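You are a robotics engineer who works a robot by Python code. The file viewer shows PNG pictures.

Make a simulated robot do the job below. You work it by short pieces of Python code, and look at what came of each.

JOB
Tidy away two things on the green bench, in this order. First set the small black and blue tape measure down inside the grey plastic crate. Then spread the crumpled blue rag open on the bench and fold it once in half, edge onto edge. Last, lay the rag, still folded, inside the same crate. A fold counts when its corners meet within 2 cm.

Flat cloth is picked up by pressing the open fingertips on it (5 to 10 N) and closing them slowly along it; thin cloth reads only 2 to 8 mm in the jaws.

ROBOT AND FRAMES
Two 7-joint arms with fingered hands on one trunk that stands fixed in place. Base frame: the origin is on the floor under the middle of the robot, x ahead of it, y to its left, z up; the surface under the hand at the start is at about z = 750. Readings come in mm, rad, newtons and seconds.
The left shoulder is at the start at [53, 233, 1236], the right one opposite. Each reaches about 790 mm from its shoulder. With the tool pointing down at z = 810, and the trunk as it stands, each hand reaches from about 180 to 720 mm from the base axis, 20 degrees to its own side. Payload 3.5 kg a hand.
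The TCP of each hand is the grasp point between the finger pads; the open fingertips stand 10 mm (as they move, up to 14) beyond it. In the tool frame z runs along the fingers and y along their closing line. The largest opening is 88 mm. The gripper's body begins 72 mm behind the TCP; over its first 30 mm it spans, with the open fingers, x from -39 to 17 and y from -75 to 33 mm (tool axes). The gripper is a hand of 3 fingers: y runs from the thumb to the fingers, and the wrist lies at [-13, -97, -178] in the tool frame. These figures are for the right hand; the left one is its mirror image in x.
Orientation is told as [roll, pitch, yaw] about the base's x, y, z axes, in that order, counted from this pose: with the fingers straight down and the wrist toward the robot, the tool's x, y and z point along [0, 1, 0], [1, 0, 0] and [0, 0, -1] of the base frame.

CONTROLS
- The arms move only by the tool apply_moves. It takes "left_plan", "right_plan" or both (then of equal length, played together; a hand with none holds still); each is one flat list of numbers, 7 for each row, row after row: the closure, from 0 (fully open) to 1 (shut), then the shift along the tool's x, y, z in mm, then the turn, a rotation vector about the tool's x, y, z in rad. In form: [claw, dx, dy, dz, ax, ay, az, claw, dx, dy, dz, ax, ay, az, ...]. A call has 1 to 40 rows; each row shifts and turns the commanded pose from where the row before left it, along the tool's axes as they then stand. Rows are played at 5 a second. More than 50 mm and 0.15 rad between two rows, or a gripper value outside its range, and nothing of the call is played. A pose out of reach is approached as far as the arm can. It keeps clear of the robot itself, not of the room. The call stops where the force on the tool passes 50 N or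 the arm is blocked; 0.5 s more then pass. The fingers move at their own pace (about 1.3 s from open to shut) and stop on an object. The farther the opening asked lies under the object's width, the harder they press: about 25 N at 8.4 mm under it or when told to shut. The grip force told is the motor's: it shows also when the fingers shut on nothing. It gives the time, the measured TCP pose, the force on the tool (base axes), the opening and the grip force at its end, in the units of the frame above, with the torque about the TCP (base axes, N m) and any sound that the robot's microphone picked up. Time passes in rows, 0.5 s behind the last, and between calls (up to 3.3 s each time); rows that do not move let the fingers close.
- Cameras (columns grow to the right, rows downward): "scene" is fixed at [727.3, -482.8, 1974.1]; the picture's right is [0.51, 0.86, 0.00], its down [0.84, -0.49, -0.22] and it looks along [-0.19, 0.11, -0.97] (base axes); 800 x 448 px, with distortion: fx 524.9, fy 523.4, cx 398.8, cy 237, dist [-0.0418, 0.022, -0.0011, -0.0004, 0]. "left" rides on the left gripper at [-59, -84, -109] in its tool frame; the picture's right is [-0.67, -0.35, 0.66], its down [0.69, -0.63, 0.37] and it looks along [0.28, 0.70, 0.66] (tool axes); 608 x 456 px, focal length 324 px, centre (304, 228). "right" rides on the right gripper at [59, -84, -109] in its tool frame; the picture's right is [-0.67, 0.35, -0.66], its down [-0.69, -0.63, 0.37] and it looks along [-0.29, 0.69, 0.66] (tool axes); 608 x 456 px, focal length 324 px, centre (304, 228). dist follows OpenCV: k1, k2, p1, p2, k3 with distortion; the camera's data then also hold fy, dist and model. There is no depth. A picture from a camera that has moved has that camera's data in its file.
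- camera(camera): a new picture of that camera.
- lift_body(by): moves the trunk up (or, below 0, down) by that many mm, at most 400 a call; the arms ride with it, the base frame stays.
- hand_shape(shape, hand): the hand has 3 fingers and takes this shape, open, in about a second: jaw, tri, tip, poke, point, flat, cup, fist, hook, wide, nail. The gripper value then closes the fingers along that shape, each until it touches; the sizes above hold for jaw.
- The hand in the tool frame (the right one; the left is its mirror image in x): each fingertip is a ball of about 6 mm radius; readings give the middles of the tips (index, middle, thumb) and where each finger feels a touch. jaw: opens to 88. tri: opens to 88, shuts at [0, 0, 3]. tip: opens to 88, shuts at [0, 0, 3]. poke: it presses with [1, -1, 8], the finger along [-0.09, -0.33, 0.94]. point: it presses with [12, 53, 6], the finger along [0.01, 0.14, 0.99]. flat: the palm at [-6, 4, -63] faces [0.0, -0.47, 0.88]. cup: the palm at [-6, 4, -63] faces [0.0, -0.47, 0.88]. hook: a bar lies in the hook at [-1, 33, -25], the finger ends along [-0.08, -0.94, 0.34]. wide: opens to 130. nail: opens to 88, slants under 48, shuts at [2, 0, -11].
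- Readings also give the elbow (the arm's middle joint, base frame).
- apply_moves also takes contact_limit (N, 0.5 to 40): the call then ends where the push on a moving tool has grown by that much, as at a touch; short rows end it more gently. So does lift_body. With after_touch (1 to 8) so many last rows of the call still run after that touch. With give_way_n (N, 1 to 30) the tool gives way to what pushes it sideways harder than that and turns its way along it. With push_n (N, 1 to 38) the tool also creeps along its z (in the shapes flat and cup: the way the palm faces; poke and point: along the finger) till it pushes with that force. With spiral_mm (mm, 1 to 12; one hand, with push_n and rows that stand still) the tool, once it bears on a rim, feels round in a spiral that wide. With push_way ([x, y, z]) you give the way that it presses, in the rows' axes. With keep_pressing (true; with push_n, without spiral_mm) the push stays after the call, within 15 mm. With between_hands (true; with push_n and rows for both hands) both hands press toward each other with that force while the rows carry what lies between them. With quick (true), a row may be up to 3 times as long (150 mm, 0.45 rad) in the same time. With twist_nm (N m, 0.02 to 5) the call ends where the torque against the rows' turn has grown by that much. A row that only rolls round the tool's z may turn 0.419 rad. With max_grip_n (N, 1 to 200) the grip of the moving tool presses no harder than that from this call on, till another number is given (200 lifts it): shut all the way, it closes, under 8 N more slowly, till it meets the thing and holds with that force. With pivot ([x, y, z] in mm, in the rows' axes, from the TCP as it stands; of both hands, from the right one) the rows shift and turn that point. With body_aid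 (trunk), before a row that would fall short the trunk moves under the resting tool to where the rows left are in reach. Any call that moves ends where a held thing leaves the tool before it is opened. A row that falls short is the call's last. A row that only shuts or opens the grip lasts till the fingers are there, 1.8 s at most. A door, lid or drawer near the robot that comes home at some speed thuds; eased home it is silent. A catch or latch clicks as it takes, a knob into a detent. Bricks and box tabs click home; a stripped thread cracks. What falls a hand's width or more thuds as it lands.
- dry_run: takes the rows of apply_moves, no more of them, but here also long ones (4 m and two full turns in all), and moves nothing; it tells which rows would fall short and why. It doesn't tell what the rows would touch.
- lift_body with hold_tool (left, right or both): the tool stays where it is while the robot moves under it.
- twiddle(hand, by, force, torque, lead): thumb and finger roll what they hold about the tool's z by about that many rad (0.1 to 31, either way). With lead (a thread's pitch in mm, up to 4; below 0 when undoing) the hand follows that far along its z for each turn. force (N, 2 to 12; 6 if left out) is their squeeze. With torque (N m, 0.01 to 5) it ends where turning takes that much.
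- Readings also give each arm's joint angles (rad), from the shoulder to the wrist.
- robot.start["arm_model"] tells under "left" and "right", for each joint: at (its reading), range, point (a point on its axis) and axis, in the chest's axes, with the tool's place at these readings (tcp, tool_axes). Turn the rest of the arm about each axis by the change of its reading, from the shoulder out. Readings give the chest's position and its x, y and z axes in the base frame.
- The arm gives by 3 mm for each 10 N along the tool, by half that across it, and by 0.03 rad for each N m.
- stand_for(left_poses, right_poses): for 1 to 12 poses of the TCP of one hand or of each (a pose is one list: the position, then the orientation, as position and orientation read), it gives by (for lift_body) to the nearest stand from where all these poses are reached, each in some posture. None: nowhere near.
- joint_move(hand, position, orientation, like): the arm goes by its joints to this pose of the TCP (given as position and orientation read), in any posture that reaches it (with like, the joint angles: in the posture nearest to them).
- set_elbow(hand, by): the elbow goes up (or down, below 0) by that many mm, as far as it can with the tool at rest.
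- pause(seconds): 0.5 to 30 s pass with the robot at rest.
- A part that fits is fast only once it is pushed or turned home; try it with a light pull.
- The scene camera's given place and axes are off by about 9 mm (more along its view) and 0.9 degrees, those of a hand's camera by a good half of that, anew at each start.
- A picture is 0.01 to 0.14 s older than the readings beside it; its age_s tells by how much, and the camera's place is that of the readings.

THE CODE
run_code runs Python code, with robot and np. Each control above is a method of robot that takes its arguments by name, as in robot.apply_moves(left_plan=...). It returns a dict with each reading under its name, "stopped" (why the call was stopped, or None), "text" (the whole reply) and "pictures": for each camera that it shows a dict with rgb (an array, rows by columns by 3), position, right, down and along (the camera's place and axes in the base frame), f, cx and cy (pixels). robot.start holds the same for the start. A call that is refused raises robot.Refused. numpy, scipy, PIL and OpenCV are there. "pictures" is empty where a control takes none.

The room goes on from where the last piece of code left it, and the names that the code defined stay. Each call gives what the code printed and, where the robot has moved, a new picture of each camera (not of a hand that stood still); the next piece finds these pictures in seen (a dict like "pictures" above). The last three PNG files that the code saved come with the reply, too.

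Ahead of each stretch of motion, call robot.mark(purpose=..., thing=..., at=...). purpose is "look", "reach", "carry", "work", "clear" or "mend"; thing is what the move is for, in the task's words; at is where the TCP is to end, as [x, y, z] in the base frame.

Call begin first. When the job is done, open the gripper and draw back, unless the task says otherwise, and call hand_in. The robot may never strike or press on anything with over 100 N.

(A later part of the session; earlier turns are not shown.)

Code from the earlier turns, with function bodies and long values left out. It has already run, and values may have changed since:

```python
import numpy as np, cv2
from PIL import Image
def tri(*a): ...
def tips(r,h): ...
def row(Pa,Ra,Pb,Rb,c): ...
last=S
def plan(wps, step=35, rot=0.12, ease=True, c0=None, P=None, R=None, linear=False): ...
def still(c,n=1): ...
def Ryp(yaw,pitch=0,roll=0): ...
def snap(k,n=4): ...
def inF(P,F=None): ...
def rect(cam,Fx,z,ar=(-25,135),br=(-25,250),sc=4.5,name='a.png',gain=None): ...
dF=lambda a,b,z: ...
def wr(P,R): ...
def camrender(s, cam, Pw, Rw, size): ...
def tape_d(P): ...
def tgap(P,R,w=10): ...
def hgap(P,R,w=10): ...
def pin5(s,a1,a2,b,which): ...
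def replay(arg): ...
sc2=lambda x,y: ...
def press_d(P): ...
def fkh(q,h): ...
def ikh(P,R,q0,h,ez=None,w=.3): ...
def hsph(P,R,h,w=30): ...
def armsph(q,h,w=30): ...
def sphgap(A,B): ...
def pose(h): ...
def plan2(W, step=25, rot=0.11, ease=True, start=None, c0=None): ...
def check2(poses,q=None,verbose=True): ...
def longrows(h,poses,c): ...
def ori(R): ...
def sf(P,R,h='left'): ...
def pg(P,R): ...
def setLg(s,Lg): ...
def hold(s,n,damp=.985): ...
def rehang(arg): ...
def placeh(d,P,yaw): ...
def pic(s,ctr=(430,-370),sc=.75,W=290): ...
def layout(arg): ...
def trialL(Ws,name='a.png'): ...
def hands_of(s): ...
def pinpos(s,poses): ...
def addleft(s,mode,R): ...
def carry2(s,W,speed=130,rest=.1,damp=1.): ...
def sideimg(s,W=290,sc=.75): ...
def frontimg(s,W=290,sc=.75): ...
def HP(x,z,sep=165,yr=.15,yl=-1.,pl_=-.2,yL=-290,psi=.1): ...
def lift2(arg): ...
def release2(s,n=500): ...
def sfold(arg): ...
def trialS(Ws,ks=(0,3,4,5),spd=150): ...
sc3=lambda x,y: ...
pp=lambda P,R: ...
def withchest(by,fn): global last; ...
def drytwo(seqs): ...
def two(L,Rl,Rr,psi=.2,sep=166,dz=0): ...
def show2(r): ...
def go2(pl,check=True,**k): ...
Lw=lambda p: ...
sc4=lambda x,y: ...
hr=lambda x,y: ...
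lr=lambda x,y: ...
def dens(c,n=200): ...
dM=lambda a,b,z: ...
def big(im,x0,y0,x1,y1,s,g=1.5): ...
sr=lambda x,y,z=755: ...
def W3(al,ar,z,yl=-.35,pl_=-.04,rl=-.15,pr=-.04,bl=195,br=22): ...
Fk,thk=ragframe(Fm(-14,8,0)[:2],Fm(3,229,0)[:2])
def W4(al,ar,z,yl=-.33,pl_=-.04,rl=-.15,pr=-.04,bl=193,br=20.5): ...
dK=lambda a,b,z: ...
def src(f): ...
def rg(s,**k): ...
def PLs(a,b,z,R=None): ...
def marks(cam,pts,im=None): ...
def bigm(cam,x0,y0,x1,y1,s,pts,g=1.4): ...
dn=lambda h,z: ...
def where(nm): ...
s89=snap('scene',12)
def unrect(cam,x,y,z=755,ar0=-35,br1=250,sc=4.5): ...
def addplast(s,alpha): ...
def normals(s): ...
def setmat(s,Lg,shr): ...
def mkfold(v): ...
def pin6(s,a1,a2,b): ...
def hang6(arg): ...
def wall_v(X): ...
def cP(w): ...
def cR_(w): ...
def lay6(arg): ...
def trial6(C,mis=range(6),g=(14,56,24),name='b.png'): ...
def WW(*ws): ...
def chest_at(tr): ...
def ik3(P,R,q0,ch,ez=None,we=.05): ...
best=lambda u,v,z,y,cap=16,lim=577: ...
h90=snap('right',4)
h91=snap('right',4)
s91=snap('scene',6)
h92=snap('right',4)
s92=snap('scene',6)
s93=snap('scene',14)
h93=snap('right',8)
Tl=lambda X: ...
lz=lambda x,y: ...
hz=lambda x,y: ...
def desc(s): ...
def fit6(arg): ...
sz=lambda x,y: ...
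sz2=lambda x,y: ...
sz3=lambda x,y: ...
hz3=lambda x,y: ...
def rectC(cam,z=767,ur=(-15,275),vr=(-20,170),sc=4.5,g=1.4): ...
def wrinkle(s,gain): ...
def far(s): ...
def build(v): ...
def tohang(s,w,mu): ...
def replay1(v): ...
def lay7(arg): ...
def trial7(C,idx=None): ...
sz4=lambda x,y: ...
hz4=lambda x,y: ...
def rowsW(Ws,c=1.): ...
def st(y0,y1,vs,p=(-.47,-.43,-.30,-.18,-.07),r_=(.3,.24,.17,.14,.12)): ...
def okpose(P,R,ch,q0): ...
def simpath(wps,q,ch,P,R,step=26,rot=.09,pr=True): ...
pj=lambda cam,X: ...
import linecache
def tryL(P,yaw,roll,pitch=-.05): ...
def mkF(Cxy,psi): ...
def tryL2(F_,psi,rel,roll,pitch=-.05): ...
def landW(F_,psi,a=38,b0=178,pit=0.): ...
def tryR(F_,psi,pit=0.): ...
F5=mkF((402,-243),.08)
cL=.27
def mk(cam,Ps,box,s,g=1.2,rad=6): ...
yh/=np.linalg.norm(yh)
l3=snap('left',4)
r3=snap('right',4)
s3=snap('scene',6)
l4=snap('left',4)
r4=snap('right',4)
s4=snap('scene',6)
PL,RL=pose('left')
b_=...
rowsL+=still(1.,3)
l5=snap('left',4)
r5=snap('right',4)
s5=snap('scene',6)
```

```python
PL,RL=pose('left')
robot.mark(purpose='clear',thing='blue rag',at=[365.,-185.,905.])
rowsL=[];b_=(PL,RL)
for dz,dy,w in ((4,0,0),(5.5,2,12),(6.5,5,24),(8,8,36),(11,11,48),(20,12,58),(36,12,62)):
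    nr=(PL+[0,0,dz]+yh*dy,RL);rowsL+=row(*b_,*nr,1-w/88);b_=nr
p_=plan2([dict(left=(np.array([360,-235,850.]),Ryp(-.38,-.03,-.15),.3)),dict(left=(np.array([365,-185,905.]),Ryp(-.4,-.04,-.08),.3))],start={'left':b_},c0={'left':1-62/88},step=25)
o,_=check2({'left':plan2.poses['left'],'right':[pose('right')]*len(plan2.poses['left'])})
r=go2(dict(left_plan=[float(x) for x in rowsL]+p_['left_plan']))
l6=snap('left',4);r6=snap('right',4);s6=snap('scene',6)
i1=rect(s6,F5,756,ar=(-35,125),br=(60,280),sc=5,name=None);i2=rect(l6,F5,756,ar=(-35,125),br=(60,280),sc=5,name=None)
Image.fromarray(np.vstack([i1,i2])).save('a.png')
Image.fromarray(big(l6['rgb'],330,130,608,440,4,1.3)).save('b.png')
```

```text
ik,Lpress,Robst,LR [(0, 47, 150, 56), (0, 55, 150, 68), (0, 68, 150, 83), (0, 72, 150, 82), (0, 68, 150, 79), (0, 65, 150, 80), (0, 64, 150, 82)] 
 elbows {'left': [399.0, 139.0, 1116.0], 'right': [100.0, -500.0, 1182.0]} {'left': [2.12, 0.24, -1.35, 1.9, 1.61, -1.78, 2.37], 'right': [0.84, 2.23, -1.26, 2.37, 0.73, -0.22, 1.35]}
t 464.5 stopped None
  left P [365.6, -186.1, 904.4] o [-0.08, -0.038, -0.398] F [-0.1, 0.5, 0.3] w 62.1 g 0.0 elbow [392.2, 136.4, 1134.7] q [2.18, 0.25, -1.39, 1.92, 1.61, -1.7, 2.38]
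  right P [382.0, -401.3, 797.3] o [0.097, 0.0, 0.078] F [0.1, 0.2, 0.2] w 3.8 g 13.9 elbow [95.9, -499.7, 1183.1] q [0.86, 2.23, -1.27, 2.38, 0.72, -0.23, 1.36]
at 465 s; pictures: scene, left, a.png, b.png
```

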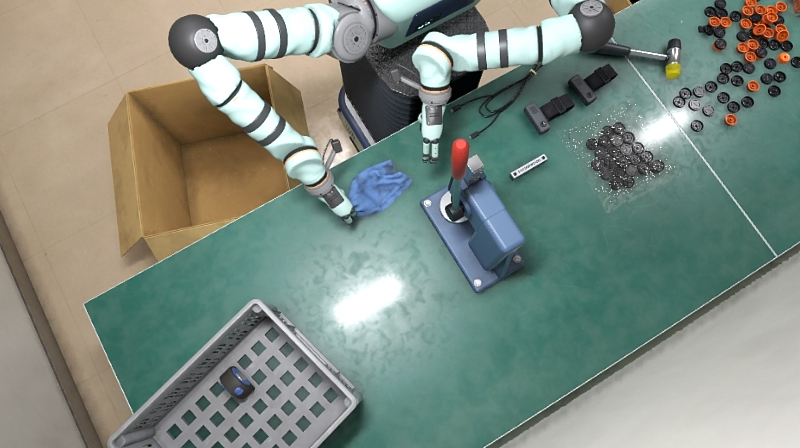

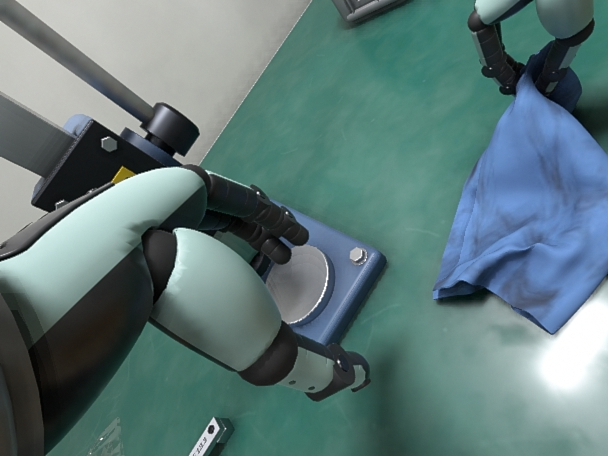

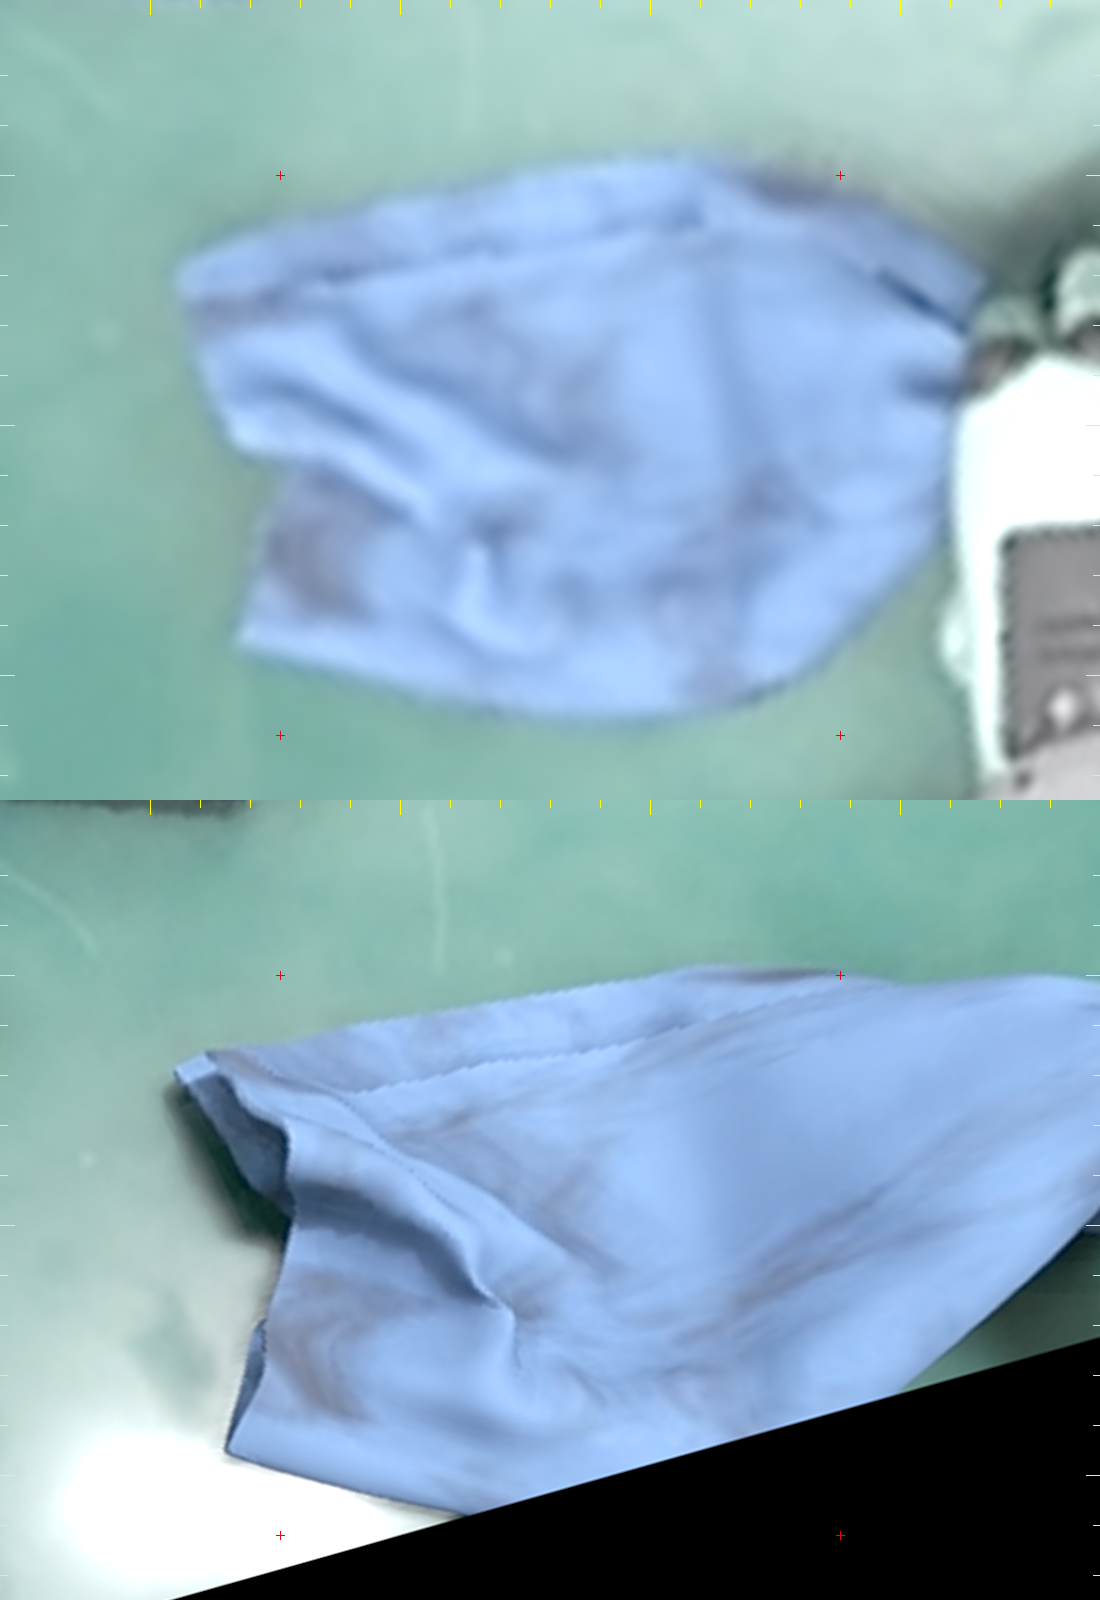

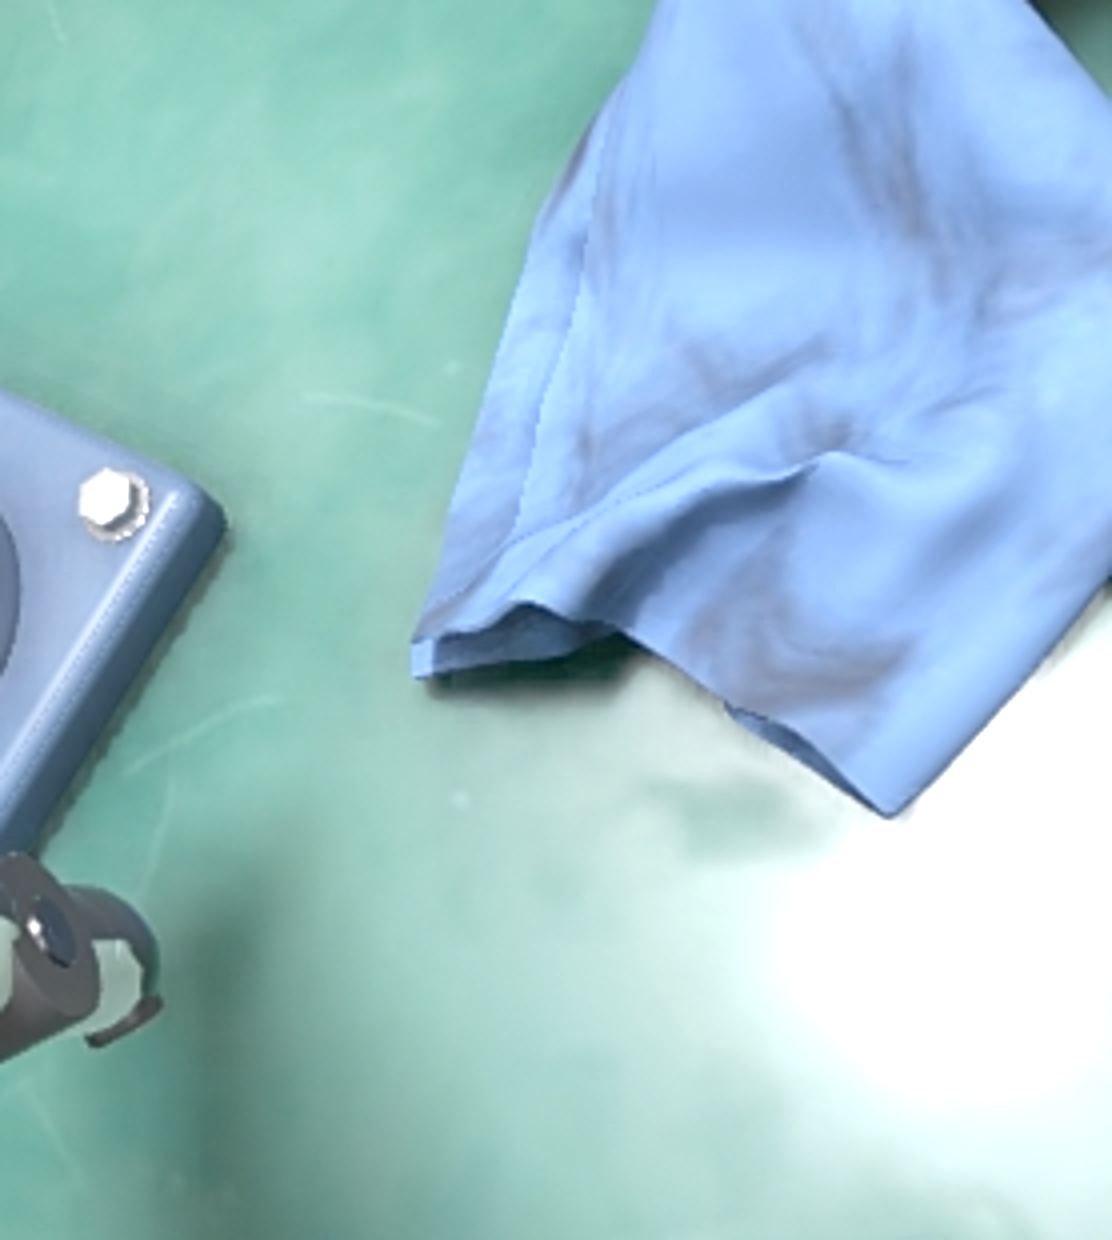

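```python
X,e=tri((l6,(330+412/4,130+677/4)),(s6,pj(s6,F5(-35+280/5,280-176/5,756))));print('C',inF(X,F5),e)
cams=[k for k,v in globals().items() if isinstance(v,dict) and 'rgb' in v and 'along' in v]
print(cams[-70:])
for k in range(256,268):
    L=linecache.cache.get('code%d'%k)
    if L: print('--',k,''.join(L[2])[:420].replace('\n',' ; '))
```

```text
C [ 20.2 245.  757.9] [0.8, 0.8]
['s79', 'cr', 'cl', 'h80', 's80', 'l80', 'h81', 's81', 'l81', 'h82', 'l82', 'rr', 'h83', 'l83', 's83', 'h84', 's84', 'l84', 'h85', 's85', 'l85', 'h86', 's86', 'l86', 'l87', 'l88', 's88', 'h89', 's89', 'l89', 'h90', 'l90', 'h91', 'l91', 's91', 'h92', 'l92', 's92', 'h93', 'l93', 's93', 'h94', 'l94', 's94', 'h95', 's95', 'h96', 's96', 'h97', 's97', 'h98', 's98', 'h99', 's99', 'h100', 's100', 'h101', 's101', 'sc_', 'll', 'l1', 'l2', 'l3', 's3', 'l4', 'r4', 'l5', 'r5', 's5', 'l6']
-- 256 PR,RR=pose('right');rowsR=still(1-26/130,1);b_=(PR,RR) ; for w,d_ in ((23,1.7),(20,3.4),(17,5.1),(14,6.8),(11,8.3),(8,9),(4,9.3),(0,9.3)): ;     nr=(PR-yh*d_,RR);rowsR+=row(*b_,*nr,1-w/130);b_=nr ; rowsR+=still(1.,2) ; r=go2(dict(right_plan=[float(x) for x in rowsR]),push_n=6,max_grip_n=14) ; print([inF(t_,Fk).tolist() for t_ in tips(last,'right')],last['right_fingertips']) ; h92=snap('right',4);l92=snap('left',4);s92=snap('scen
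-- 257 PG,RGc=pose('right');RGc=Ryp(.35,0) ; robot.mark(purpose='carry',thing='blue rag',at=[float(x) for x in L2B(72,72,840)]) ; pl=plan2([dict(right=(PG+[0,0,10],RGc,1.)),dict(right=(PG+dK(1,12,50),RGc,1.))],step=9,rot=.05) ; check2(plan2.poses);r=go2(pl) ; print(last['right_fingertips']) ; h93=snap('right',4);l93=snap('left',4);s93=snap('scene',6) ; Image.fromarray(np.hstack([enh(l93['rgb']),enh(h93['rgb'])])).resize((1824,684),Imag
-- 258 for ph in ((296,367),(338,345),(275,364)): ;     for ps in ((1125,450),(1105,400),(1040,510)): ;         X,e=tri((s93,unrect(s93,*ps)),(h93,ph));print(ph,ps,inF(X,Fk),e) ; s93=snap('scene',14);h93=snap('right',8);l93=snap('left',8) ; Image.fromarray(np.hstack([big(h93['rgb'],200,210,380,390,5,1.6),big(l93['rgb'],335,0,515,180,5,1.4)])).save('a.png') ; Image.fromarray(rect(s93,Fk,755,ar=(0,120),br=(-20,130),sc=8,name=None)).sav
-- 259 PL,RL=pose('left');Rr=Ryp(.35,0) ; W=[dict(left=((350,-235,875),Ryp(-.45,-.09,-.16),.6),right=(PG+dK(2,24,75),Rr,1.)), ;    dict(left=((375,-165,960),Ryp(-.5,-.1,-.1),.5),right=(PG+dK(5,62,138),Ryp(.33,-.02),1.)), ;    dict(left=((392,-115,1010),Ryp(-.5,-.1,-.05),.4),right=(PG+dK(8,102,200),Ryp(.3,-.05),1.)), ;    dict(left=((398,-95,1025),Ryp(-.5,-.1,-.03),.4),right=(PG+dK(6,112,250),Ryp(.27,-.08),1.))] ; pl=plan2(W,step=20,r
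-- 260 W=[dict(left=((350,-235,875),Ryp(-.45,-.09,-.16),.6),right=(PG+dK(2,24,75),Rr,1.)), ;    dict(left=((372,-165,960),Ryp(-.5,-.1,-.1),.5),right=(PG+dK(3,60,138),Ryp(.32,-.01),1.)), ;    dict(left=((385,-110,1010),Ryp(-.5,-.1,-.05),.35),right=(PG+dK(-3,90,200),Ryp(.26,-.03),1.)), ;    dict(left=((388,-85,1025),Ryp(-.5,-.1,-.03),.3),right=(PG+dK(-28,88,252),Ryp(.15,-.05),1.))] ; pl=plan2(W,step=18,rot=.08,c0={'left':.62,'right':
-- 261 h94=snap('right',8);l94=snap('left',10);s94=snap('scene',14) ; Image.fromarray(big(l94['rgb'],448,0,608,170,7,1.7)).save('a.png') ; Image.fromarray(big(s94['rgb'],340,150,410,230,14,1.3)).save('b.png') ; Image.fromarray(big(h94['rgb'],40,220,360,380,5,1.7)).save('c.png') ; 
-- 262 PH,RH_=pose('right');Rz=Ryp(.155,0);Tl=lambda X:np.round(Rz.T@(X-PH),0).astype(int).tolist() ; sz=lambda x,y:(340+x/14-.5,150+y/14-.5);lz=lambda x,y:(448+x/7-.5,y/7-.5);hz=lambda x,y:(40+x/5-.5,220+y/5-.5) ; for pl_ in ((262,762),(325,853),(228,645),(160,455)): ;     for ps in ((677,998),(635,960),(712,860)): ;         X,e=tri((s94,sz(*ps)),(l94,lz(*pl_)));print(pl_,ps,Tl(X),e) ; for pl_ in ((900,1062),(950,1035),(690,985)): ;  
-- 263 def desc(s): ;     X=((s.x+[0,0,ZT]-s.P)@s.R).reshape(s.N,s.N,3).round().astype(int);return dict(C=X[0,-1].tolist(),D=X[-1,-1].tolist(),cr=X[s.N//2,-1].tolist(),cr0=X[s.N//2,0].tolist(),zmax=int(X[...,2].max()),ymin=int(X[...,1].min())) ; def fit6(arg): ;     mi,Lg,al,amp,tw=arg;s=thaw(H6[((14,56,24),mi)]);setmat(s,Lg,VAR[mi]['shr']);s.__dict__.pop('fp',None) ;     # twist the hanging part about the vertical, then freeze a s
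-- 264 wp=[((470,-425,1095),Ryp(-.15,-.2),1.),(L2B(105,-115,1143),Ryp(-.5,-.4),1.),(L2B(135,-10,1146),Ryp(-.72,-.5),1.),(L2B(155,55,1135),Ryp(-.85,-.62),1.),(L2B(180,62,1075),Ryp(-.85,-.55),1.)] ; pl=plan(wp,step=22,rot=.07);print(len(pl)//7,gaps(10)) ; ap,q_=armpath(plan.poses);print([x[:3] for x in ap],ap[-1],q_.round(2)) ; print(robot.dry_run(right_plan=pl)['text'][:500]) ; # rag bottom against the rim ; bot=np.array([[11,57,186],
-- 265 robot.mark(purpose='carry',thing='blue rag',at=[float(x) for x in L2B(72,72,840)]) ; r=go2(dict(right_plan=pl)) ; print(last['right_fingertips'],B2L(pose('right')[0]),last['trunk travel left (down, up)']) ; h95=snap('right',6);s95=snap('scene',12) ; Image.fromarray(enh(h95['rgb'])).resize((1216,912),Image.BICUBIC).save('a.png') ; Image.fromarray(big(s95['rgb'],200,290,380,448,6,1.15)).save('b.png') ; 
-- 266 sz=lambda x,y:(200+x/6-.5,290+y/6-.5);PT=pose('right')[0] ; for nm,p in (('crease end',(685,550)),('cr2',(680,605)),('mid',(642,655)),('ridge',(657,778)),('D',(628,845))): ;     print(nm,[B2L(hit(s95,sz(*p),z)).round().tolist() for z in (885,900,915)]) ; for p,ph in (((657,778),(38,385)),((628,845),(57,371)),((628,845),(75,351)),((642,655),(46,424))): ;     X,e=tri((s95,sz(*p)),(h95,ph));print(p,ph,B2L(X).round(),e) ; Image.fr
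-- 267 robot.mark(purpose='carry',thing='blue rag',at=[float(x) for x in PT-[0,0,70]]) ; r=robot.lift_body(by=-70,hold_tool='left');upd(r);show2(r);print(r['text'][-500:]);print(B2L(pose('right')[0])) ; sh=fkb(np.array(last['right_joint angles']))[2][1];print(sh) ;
at 465 s; pictures: none, as the robot has not moved
```

```python
i=[rect(s,Fk,755,ar=(-25,125),br=(-40,110),sc=4,name=None) for s in (s89,s91,s92,s93)]
Image.fromarray(np.vstack([np.hstack(i[:2]),np.hstack(i[2:])])).save('a.png')
Image.fromarray(np.vstack([np.hstack([big(h['rgb'],220,210,400,390,4,1.6) for h in (h90,h91)]),np.hstack([big(h['rgb'],220,210,400,390,4,1.6) for h in (h92,h93)])])).save('b.png')
s7=snap('scene',14);l7=snap('left',8)
Image.fromarray(np.hstack([big(s7['rgb'],325,190,375,240,14,1.3),big(l7['rgb'],470,20,595,145,5,1.7)[:,:].repeat(1,0)[:625,:625].copy() if False else cv2.resize(big(l7['rgb'],470,20,595,145,5,1.7),(700,700))])).save('c.png')
```

```text
at 465 s; pictures: a.png, b.png, c.png
```

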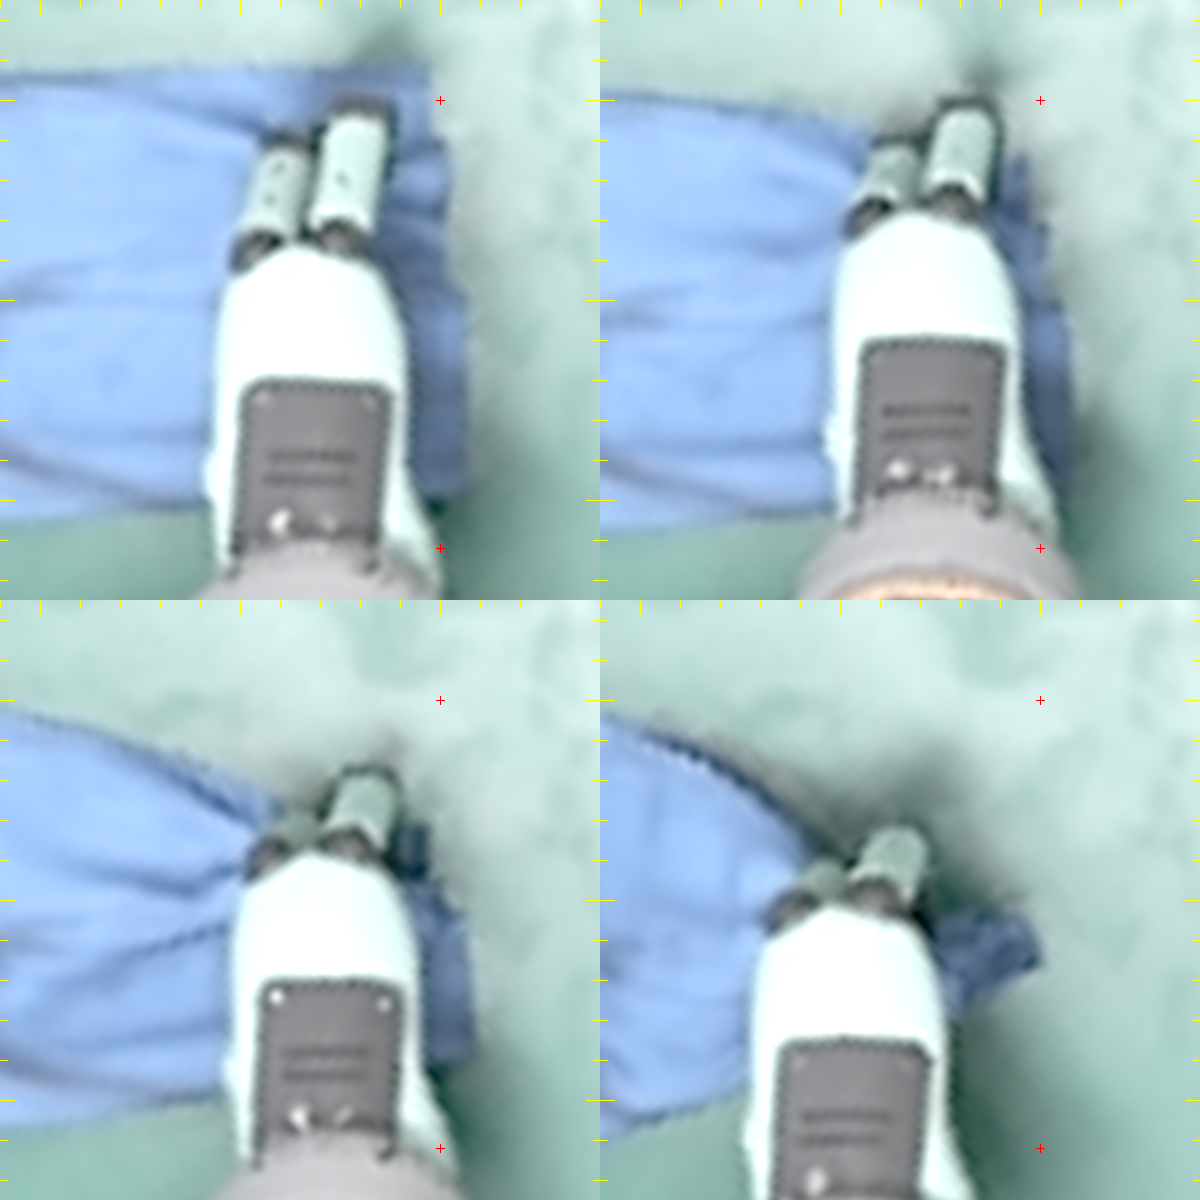

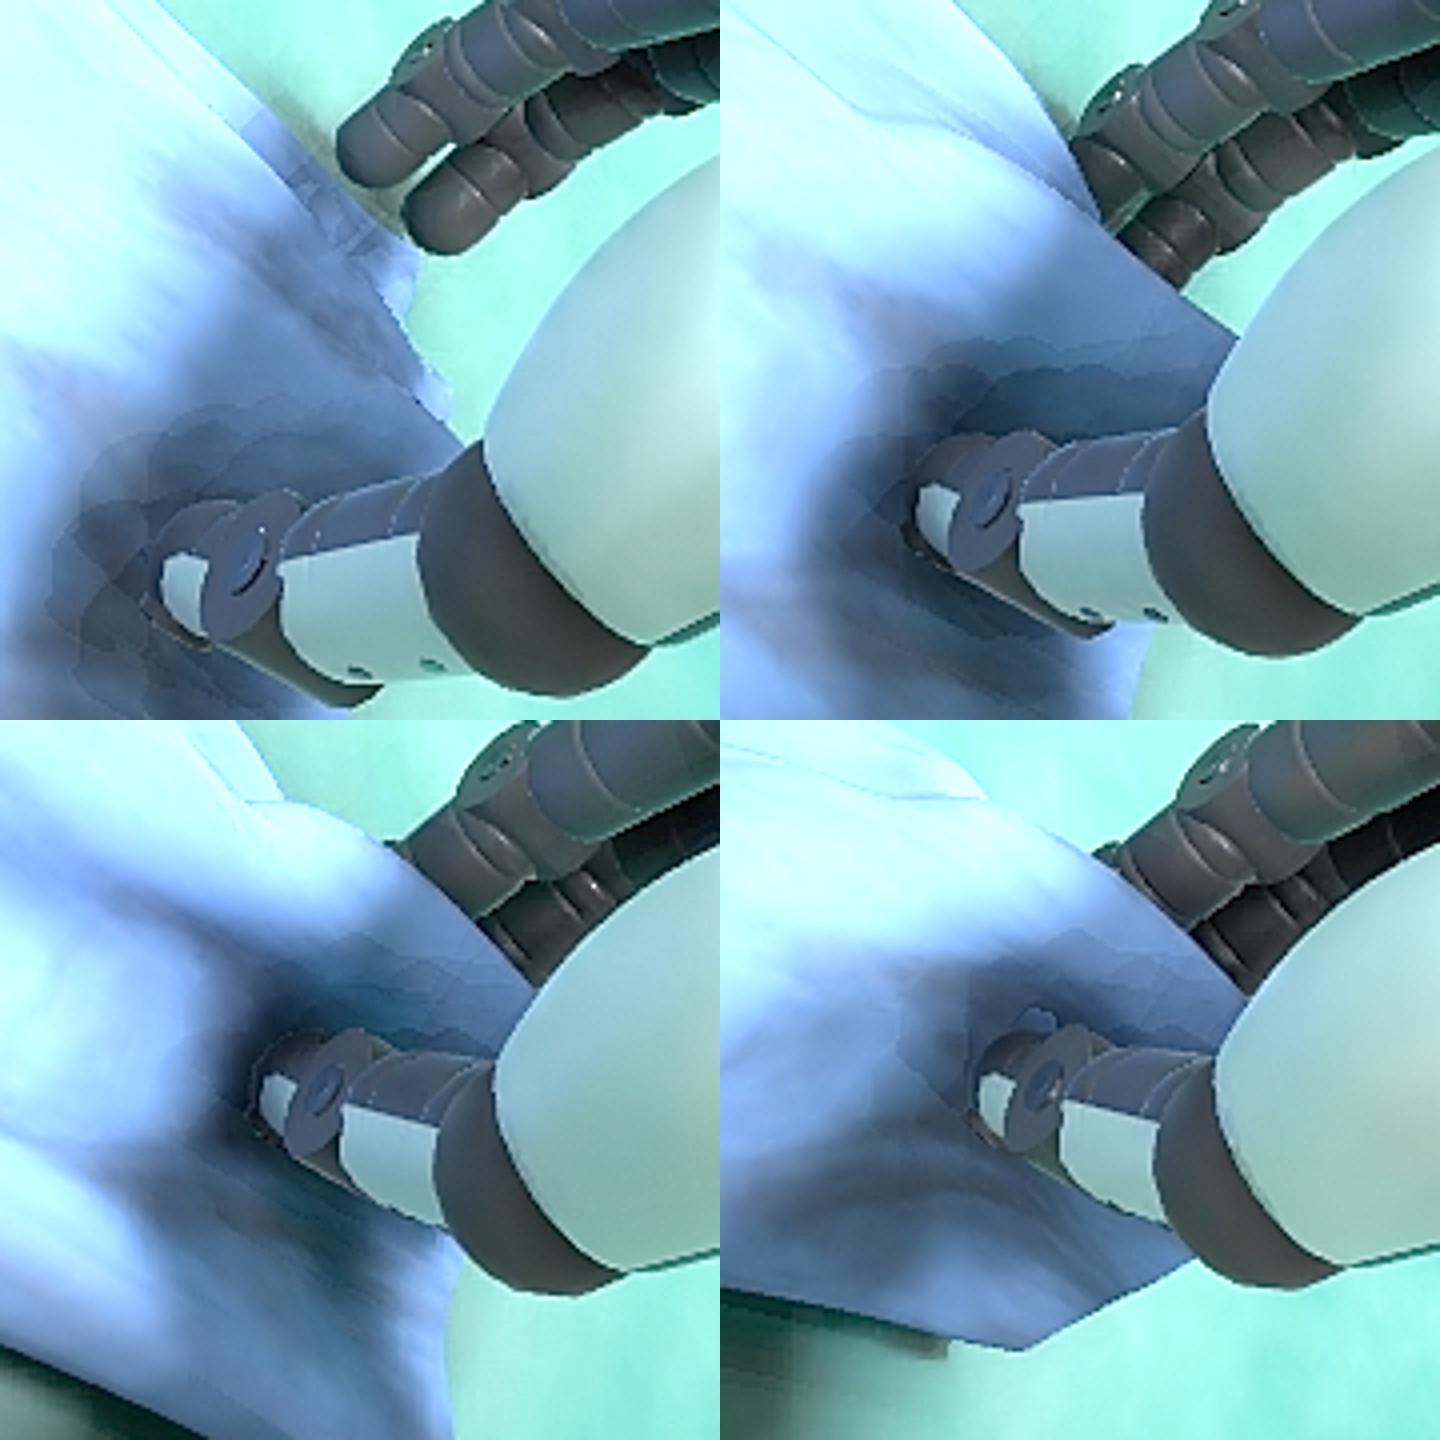

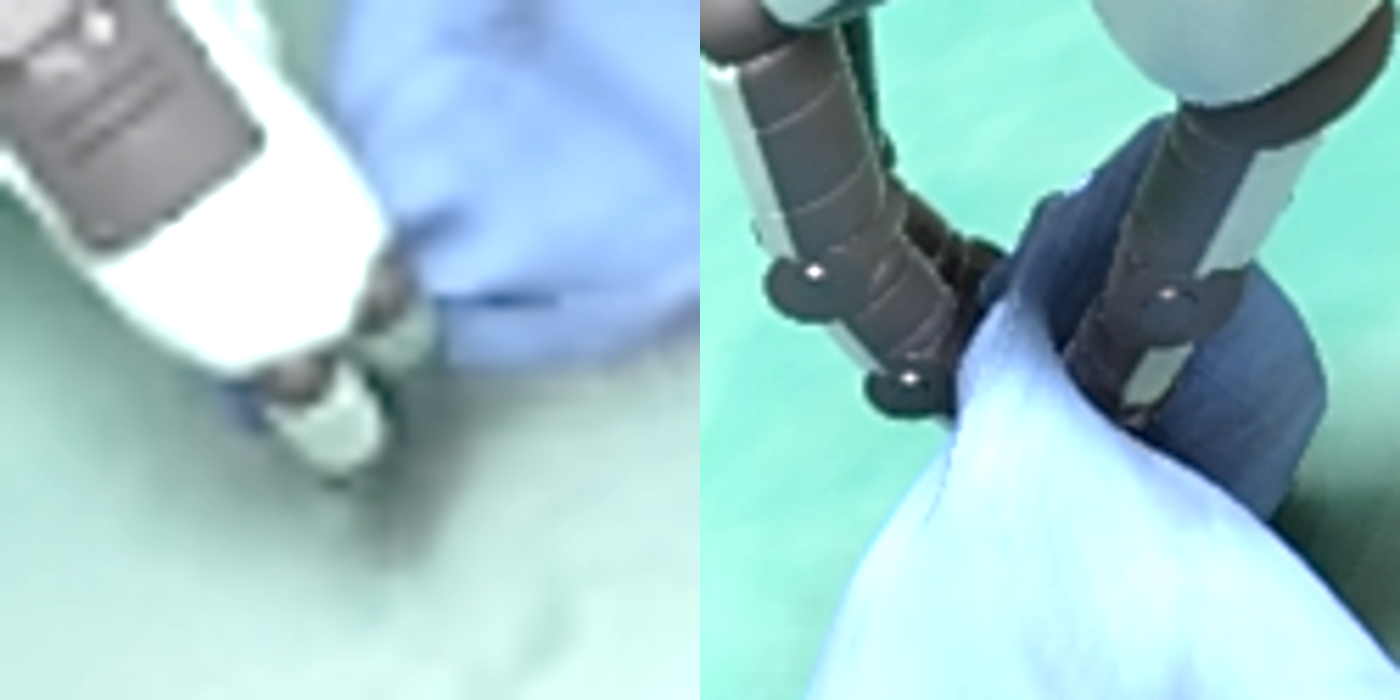

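```python
wp=[(F5(26,63,779),Ryp(.07,0,.04),1.),(F5(22,59,765),Ryp(.06,0,0),1.)]
robot.mark(purpose='mend',thing='blue rag',at=[float(x) for x in wp[-1][0]])
pl=plan(wp,step=8,rot=.05)
r=go2(dict(right_plan=pl),max_grip_n=14)
l8=snap('left',6);r8=snap('right',4);s8=snap('scene',10)
i1=rect(s8,F5,756,ar=(-35,125),br=(0,270),sc=4.4,name=None);i2=rect(l8,F5,756,ar=(-35,125),br=(0,270),sc=4.4,name=None)
Image.fromarray(np.vstack([i1,i2])).save('a.png')
Image.fromarray(big(r8['rgb'],100,150,400,456,4,1.3)).save('b.png')
```

```text
t 466.0 stopped None
  left P [365.7, -186.3, 903.9] o [-0.081, -0.037, -0.399] F [0.3, 0.9, -0.7] w 62.1 g 0.0 elbow [392.2, 136.4, 1134.7] q [2.18, 0.25, -1.39, 1.91, 1.62, -1.7, 2.38]
  right P [392.5, -408.9, 764.6] o [0.002, 0.004, 0.066] F [-0.1, 0.1, 0.4] w 3.8 g 14.1 elbow [114.1, -516.9, 1149.4] q [0.94, 2.1, -1.38, 2.36, 0.55, -0.44, 1.54]
at 466 s; pictures: scene, right, a.png, b.png
```

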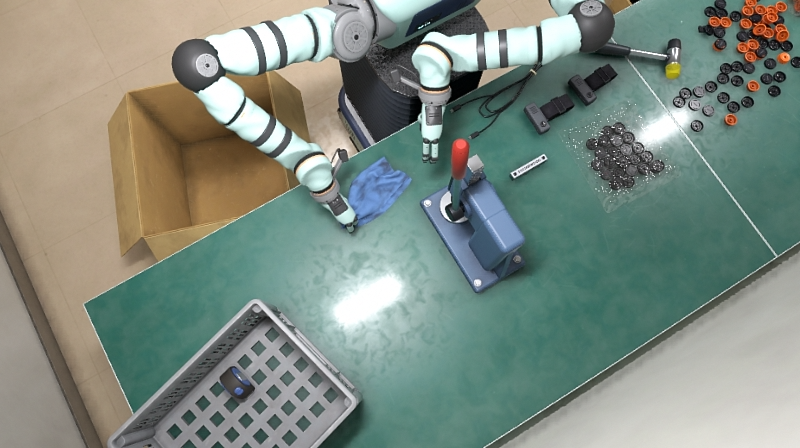

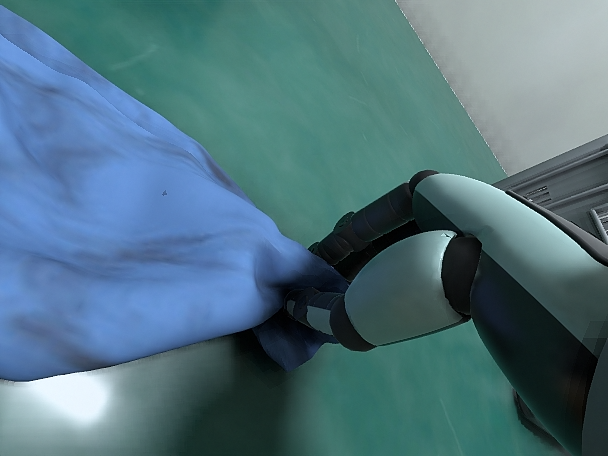

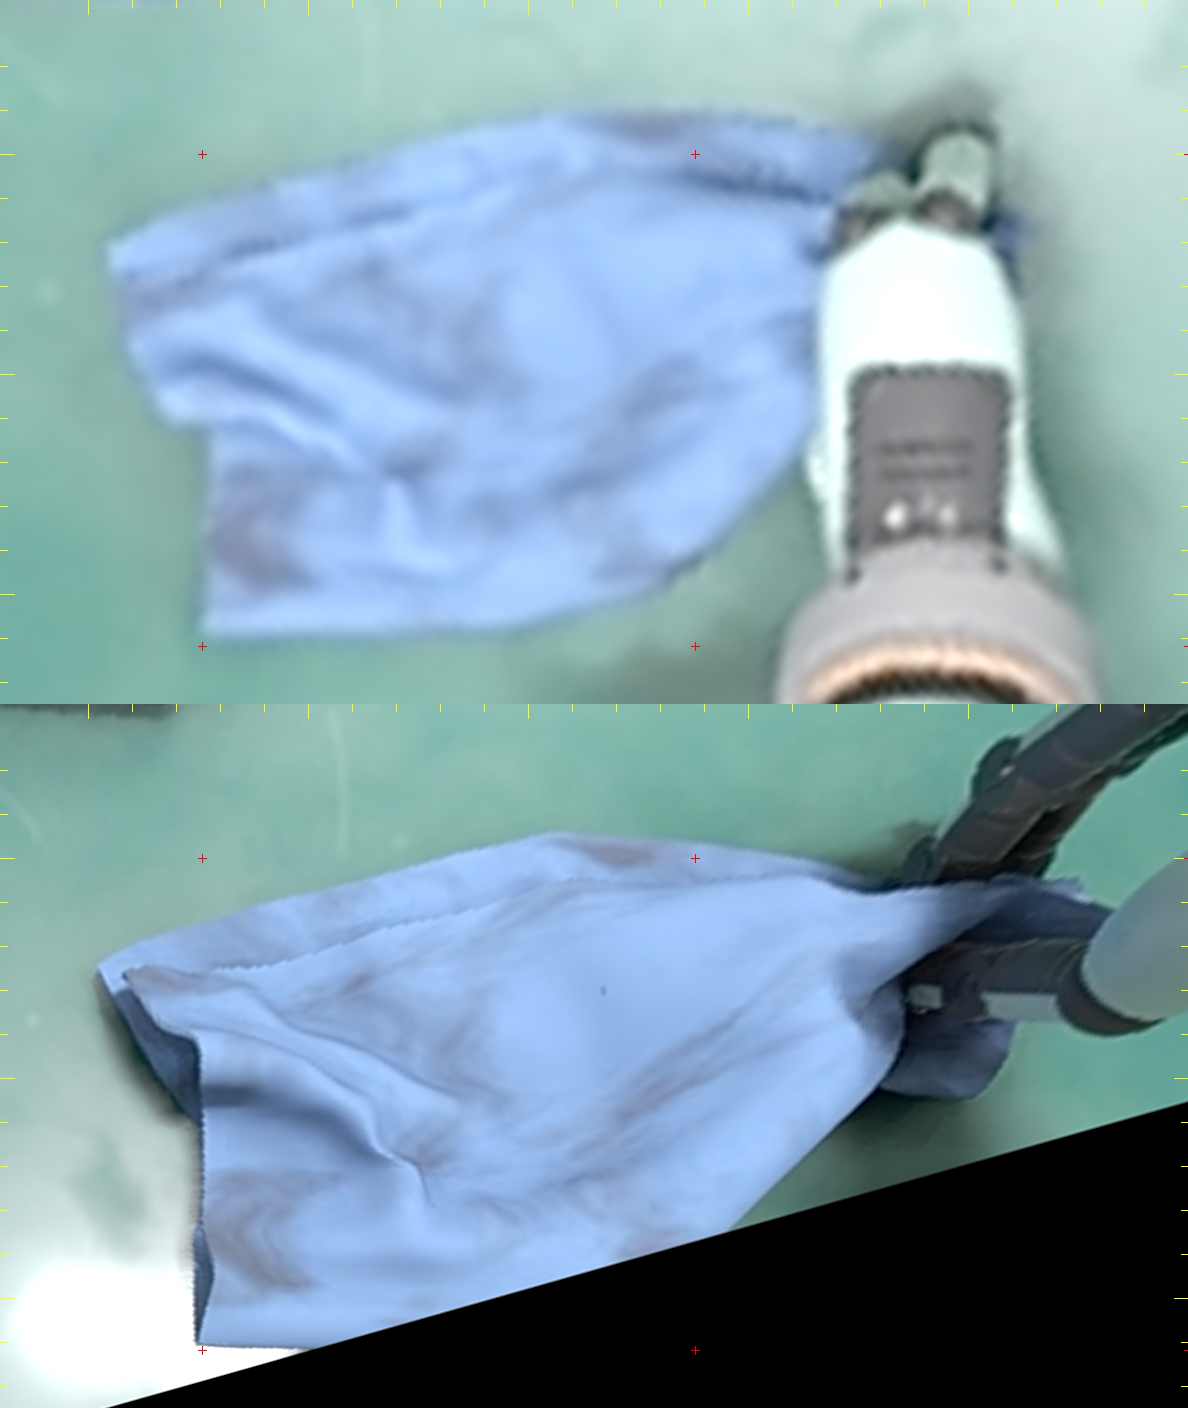

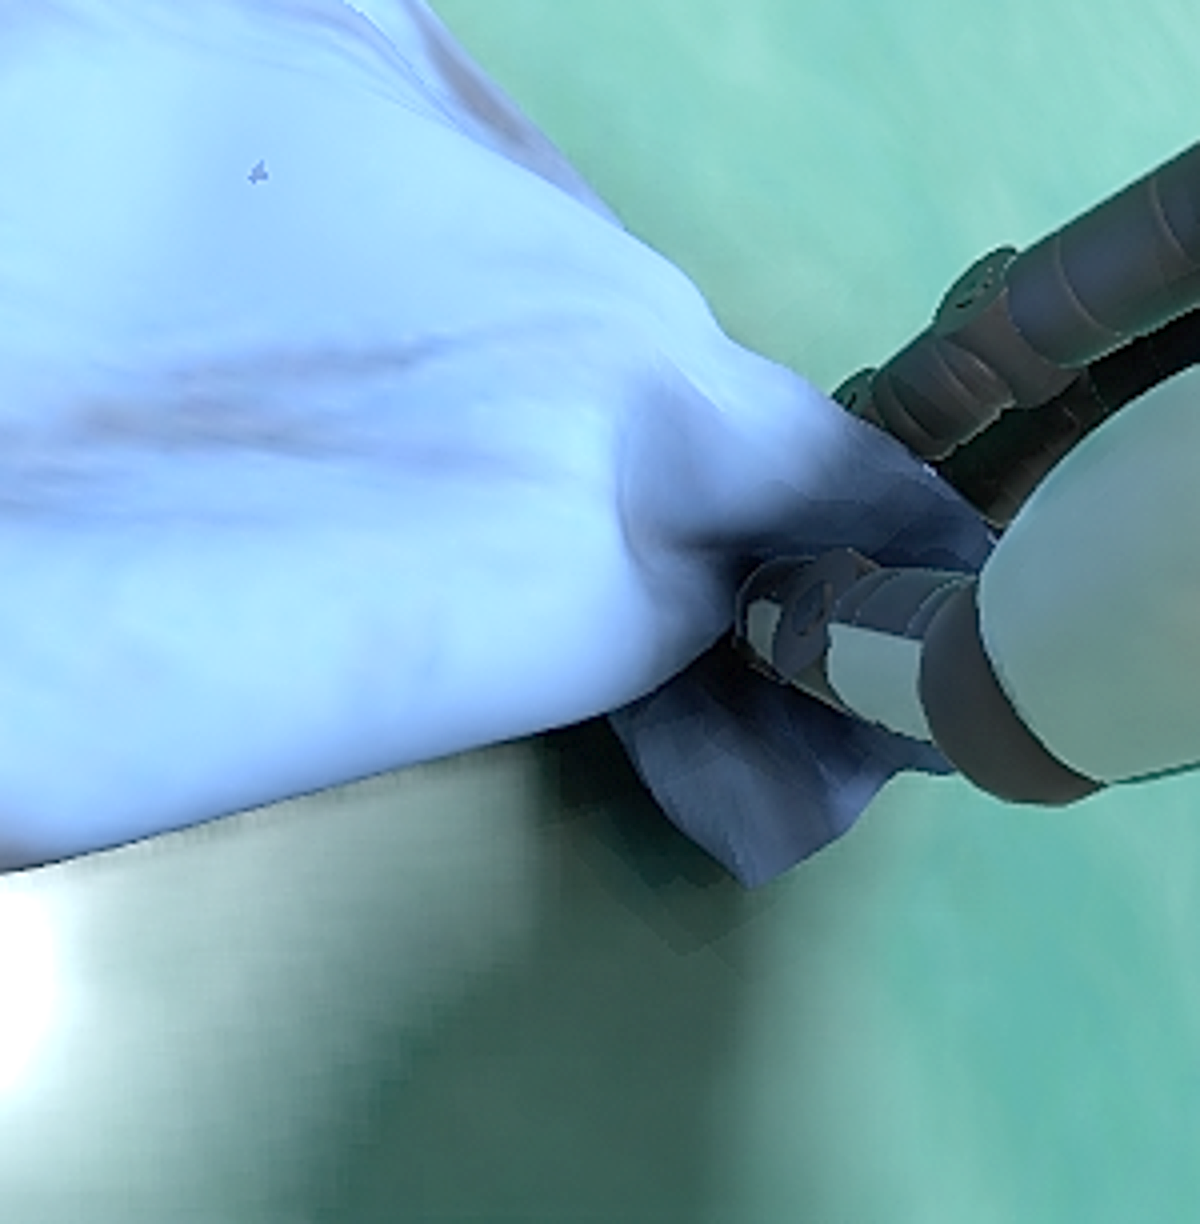

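```python
PR,RR=pose('right');yh=RR[:,1]*[1,1,0];yh/=np.linalg.norm(yh);xh=np.array([-yh[1],yh[0],0])
robot.mark(purpose='mend',thing='blue rag',at=[float(x) for x in PR+[0,0,60]-xh*25])
rowsR=[];b_=(PR,RR)
for dz,dy,dx,w in ((0.5,0,0,14),(1.5,0,0,28),(3,0,0,42),(7,0,0,54),(18,0,0,60),(36,-2,-4,62),(52,-4,-14,62),(60,-5,-25,62)):
    nr=(PR+[0,0,dz]+yh*dy+xh*dx,RR);rowsR+=row(*b_,*nr,1-w/130);b_=nr
r=go2(dict(right_plan=[float(x) for x in rowsR]))
l9=snap('left',6);r9=snap('right',4);s9=snap('scene',10)
i1=rect(s9,F5,756,ar=(-35,125),br=(0,270),sc=4.4,name=None);i2=rect(l9,F5,756,ar=(-35,125),br=(0,270),sc=4.4,name=None)
Image.fromarray(np.vstack([i1,i2])).save('a.png')
Image.fromarray(big(r9['rgb'],30,150,400,456,3,1.3)).save('b.png')
```

```text
t 469.5 stopped None
  left P [365.7, -186.4, 904.0] o [-0.081, -0.037, -0.399] F [0.2, 0.4, 0.3] w 62.1 g 0.0 elbow [392.2, 136.4, 1134.7] q [2.18, 0.25, -1.39, 1.91, 1.62, -1.7, 2.38]
  right P [389.0, -433.7, 824.4] o [0.002, 0.004, 0.066] F [0.3, -0.3, -0.7] w 62.9 g 0.0 elbow [93.2, -479.5, 1211.1] q [0.73, 2.33, -1.11, 2.34, 0.97, -0.2, 1.13]
at 469 s; pictures: scene, right, a.png, b.png
```

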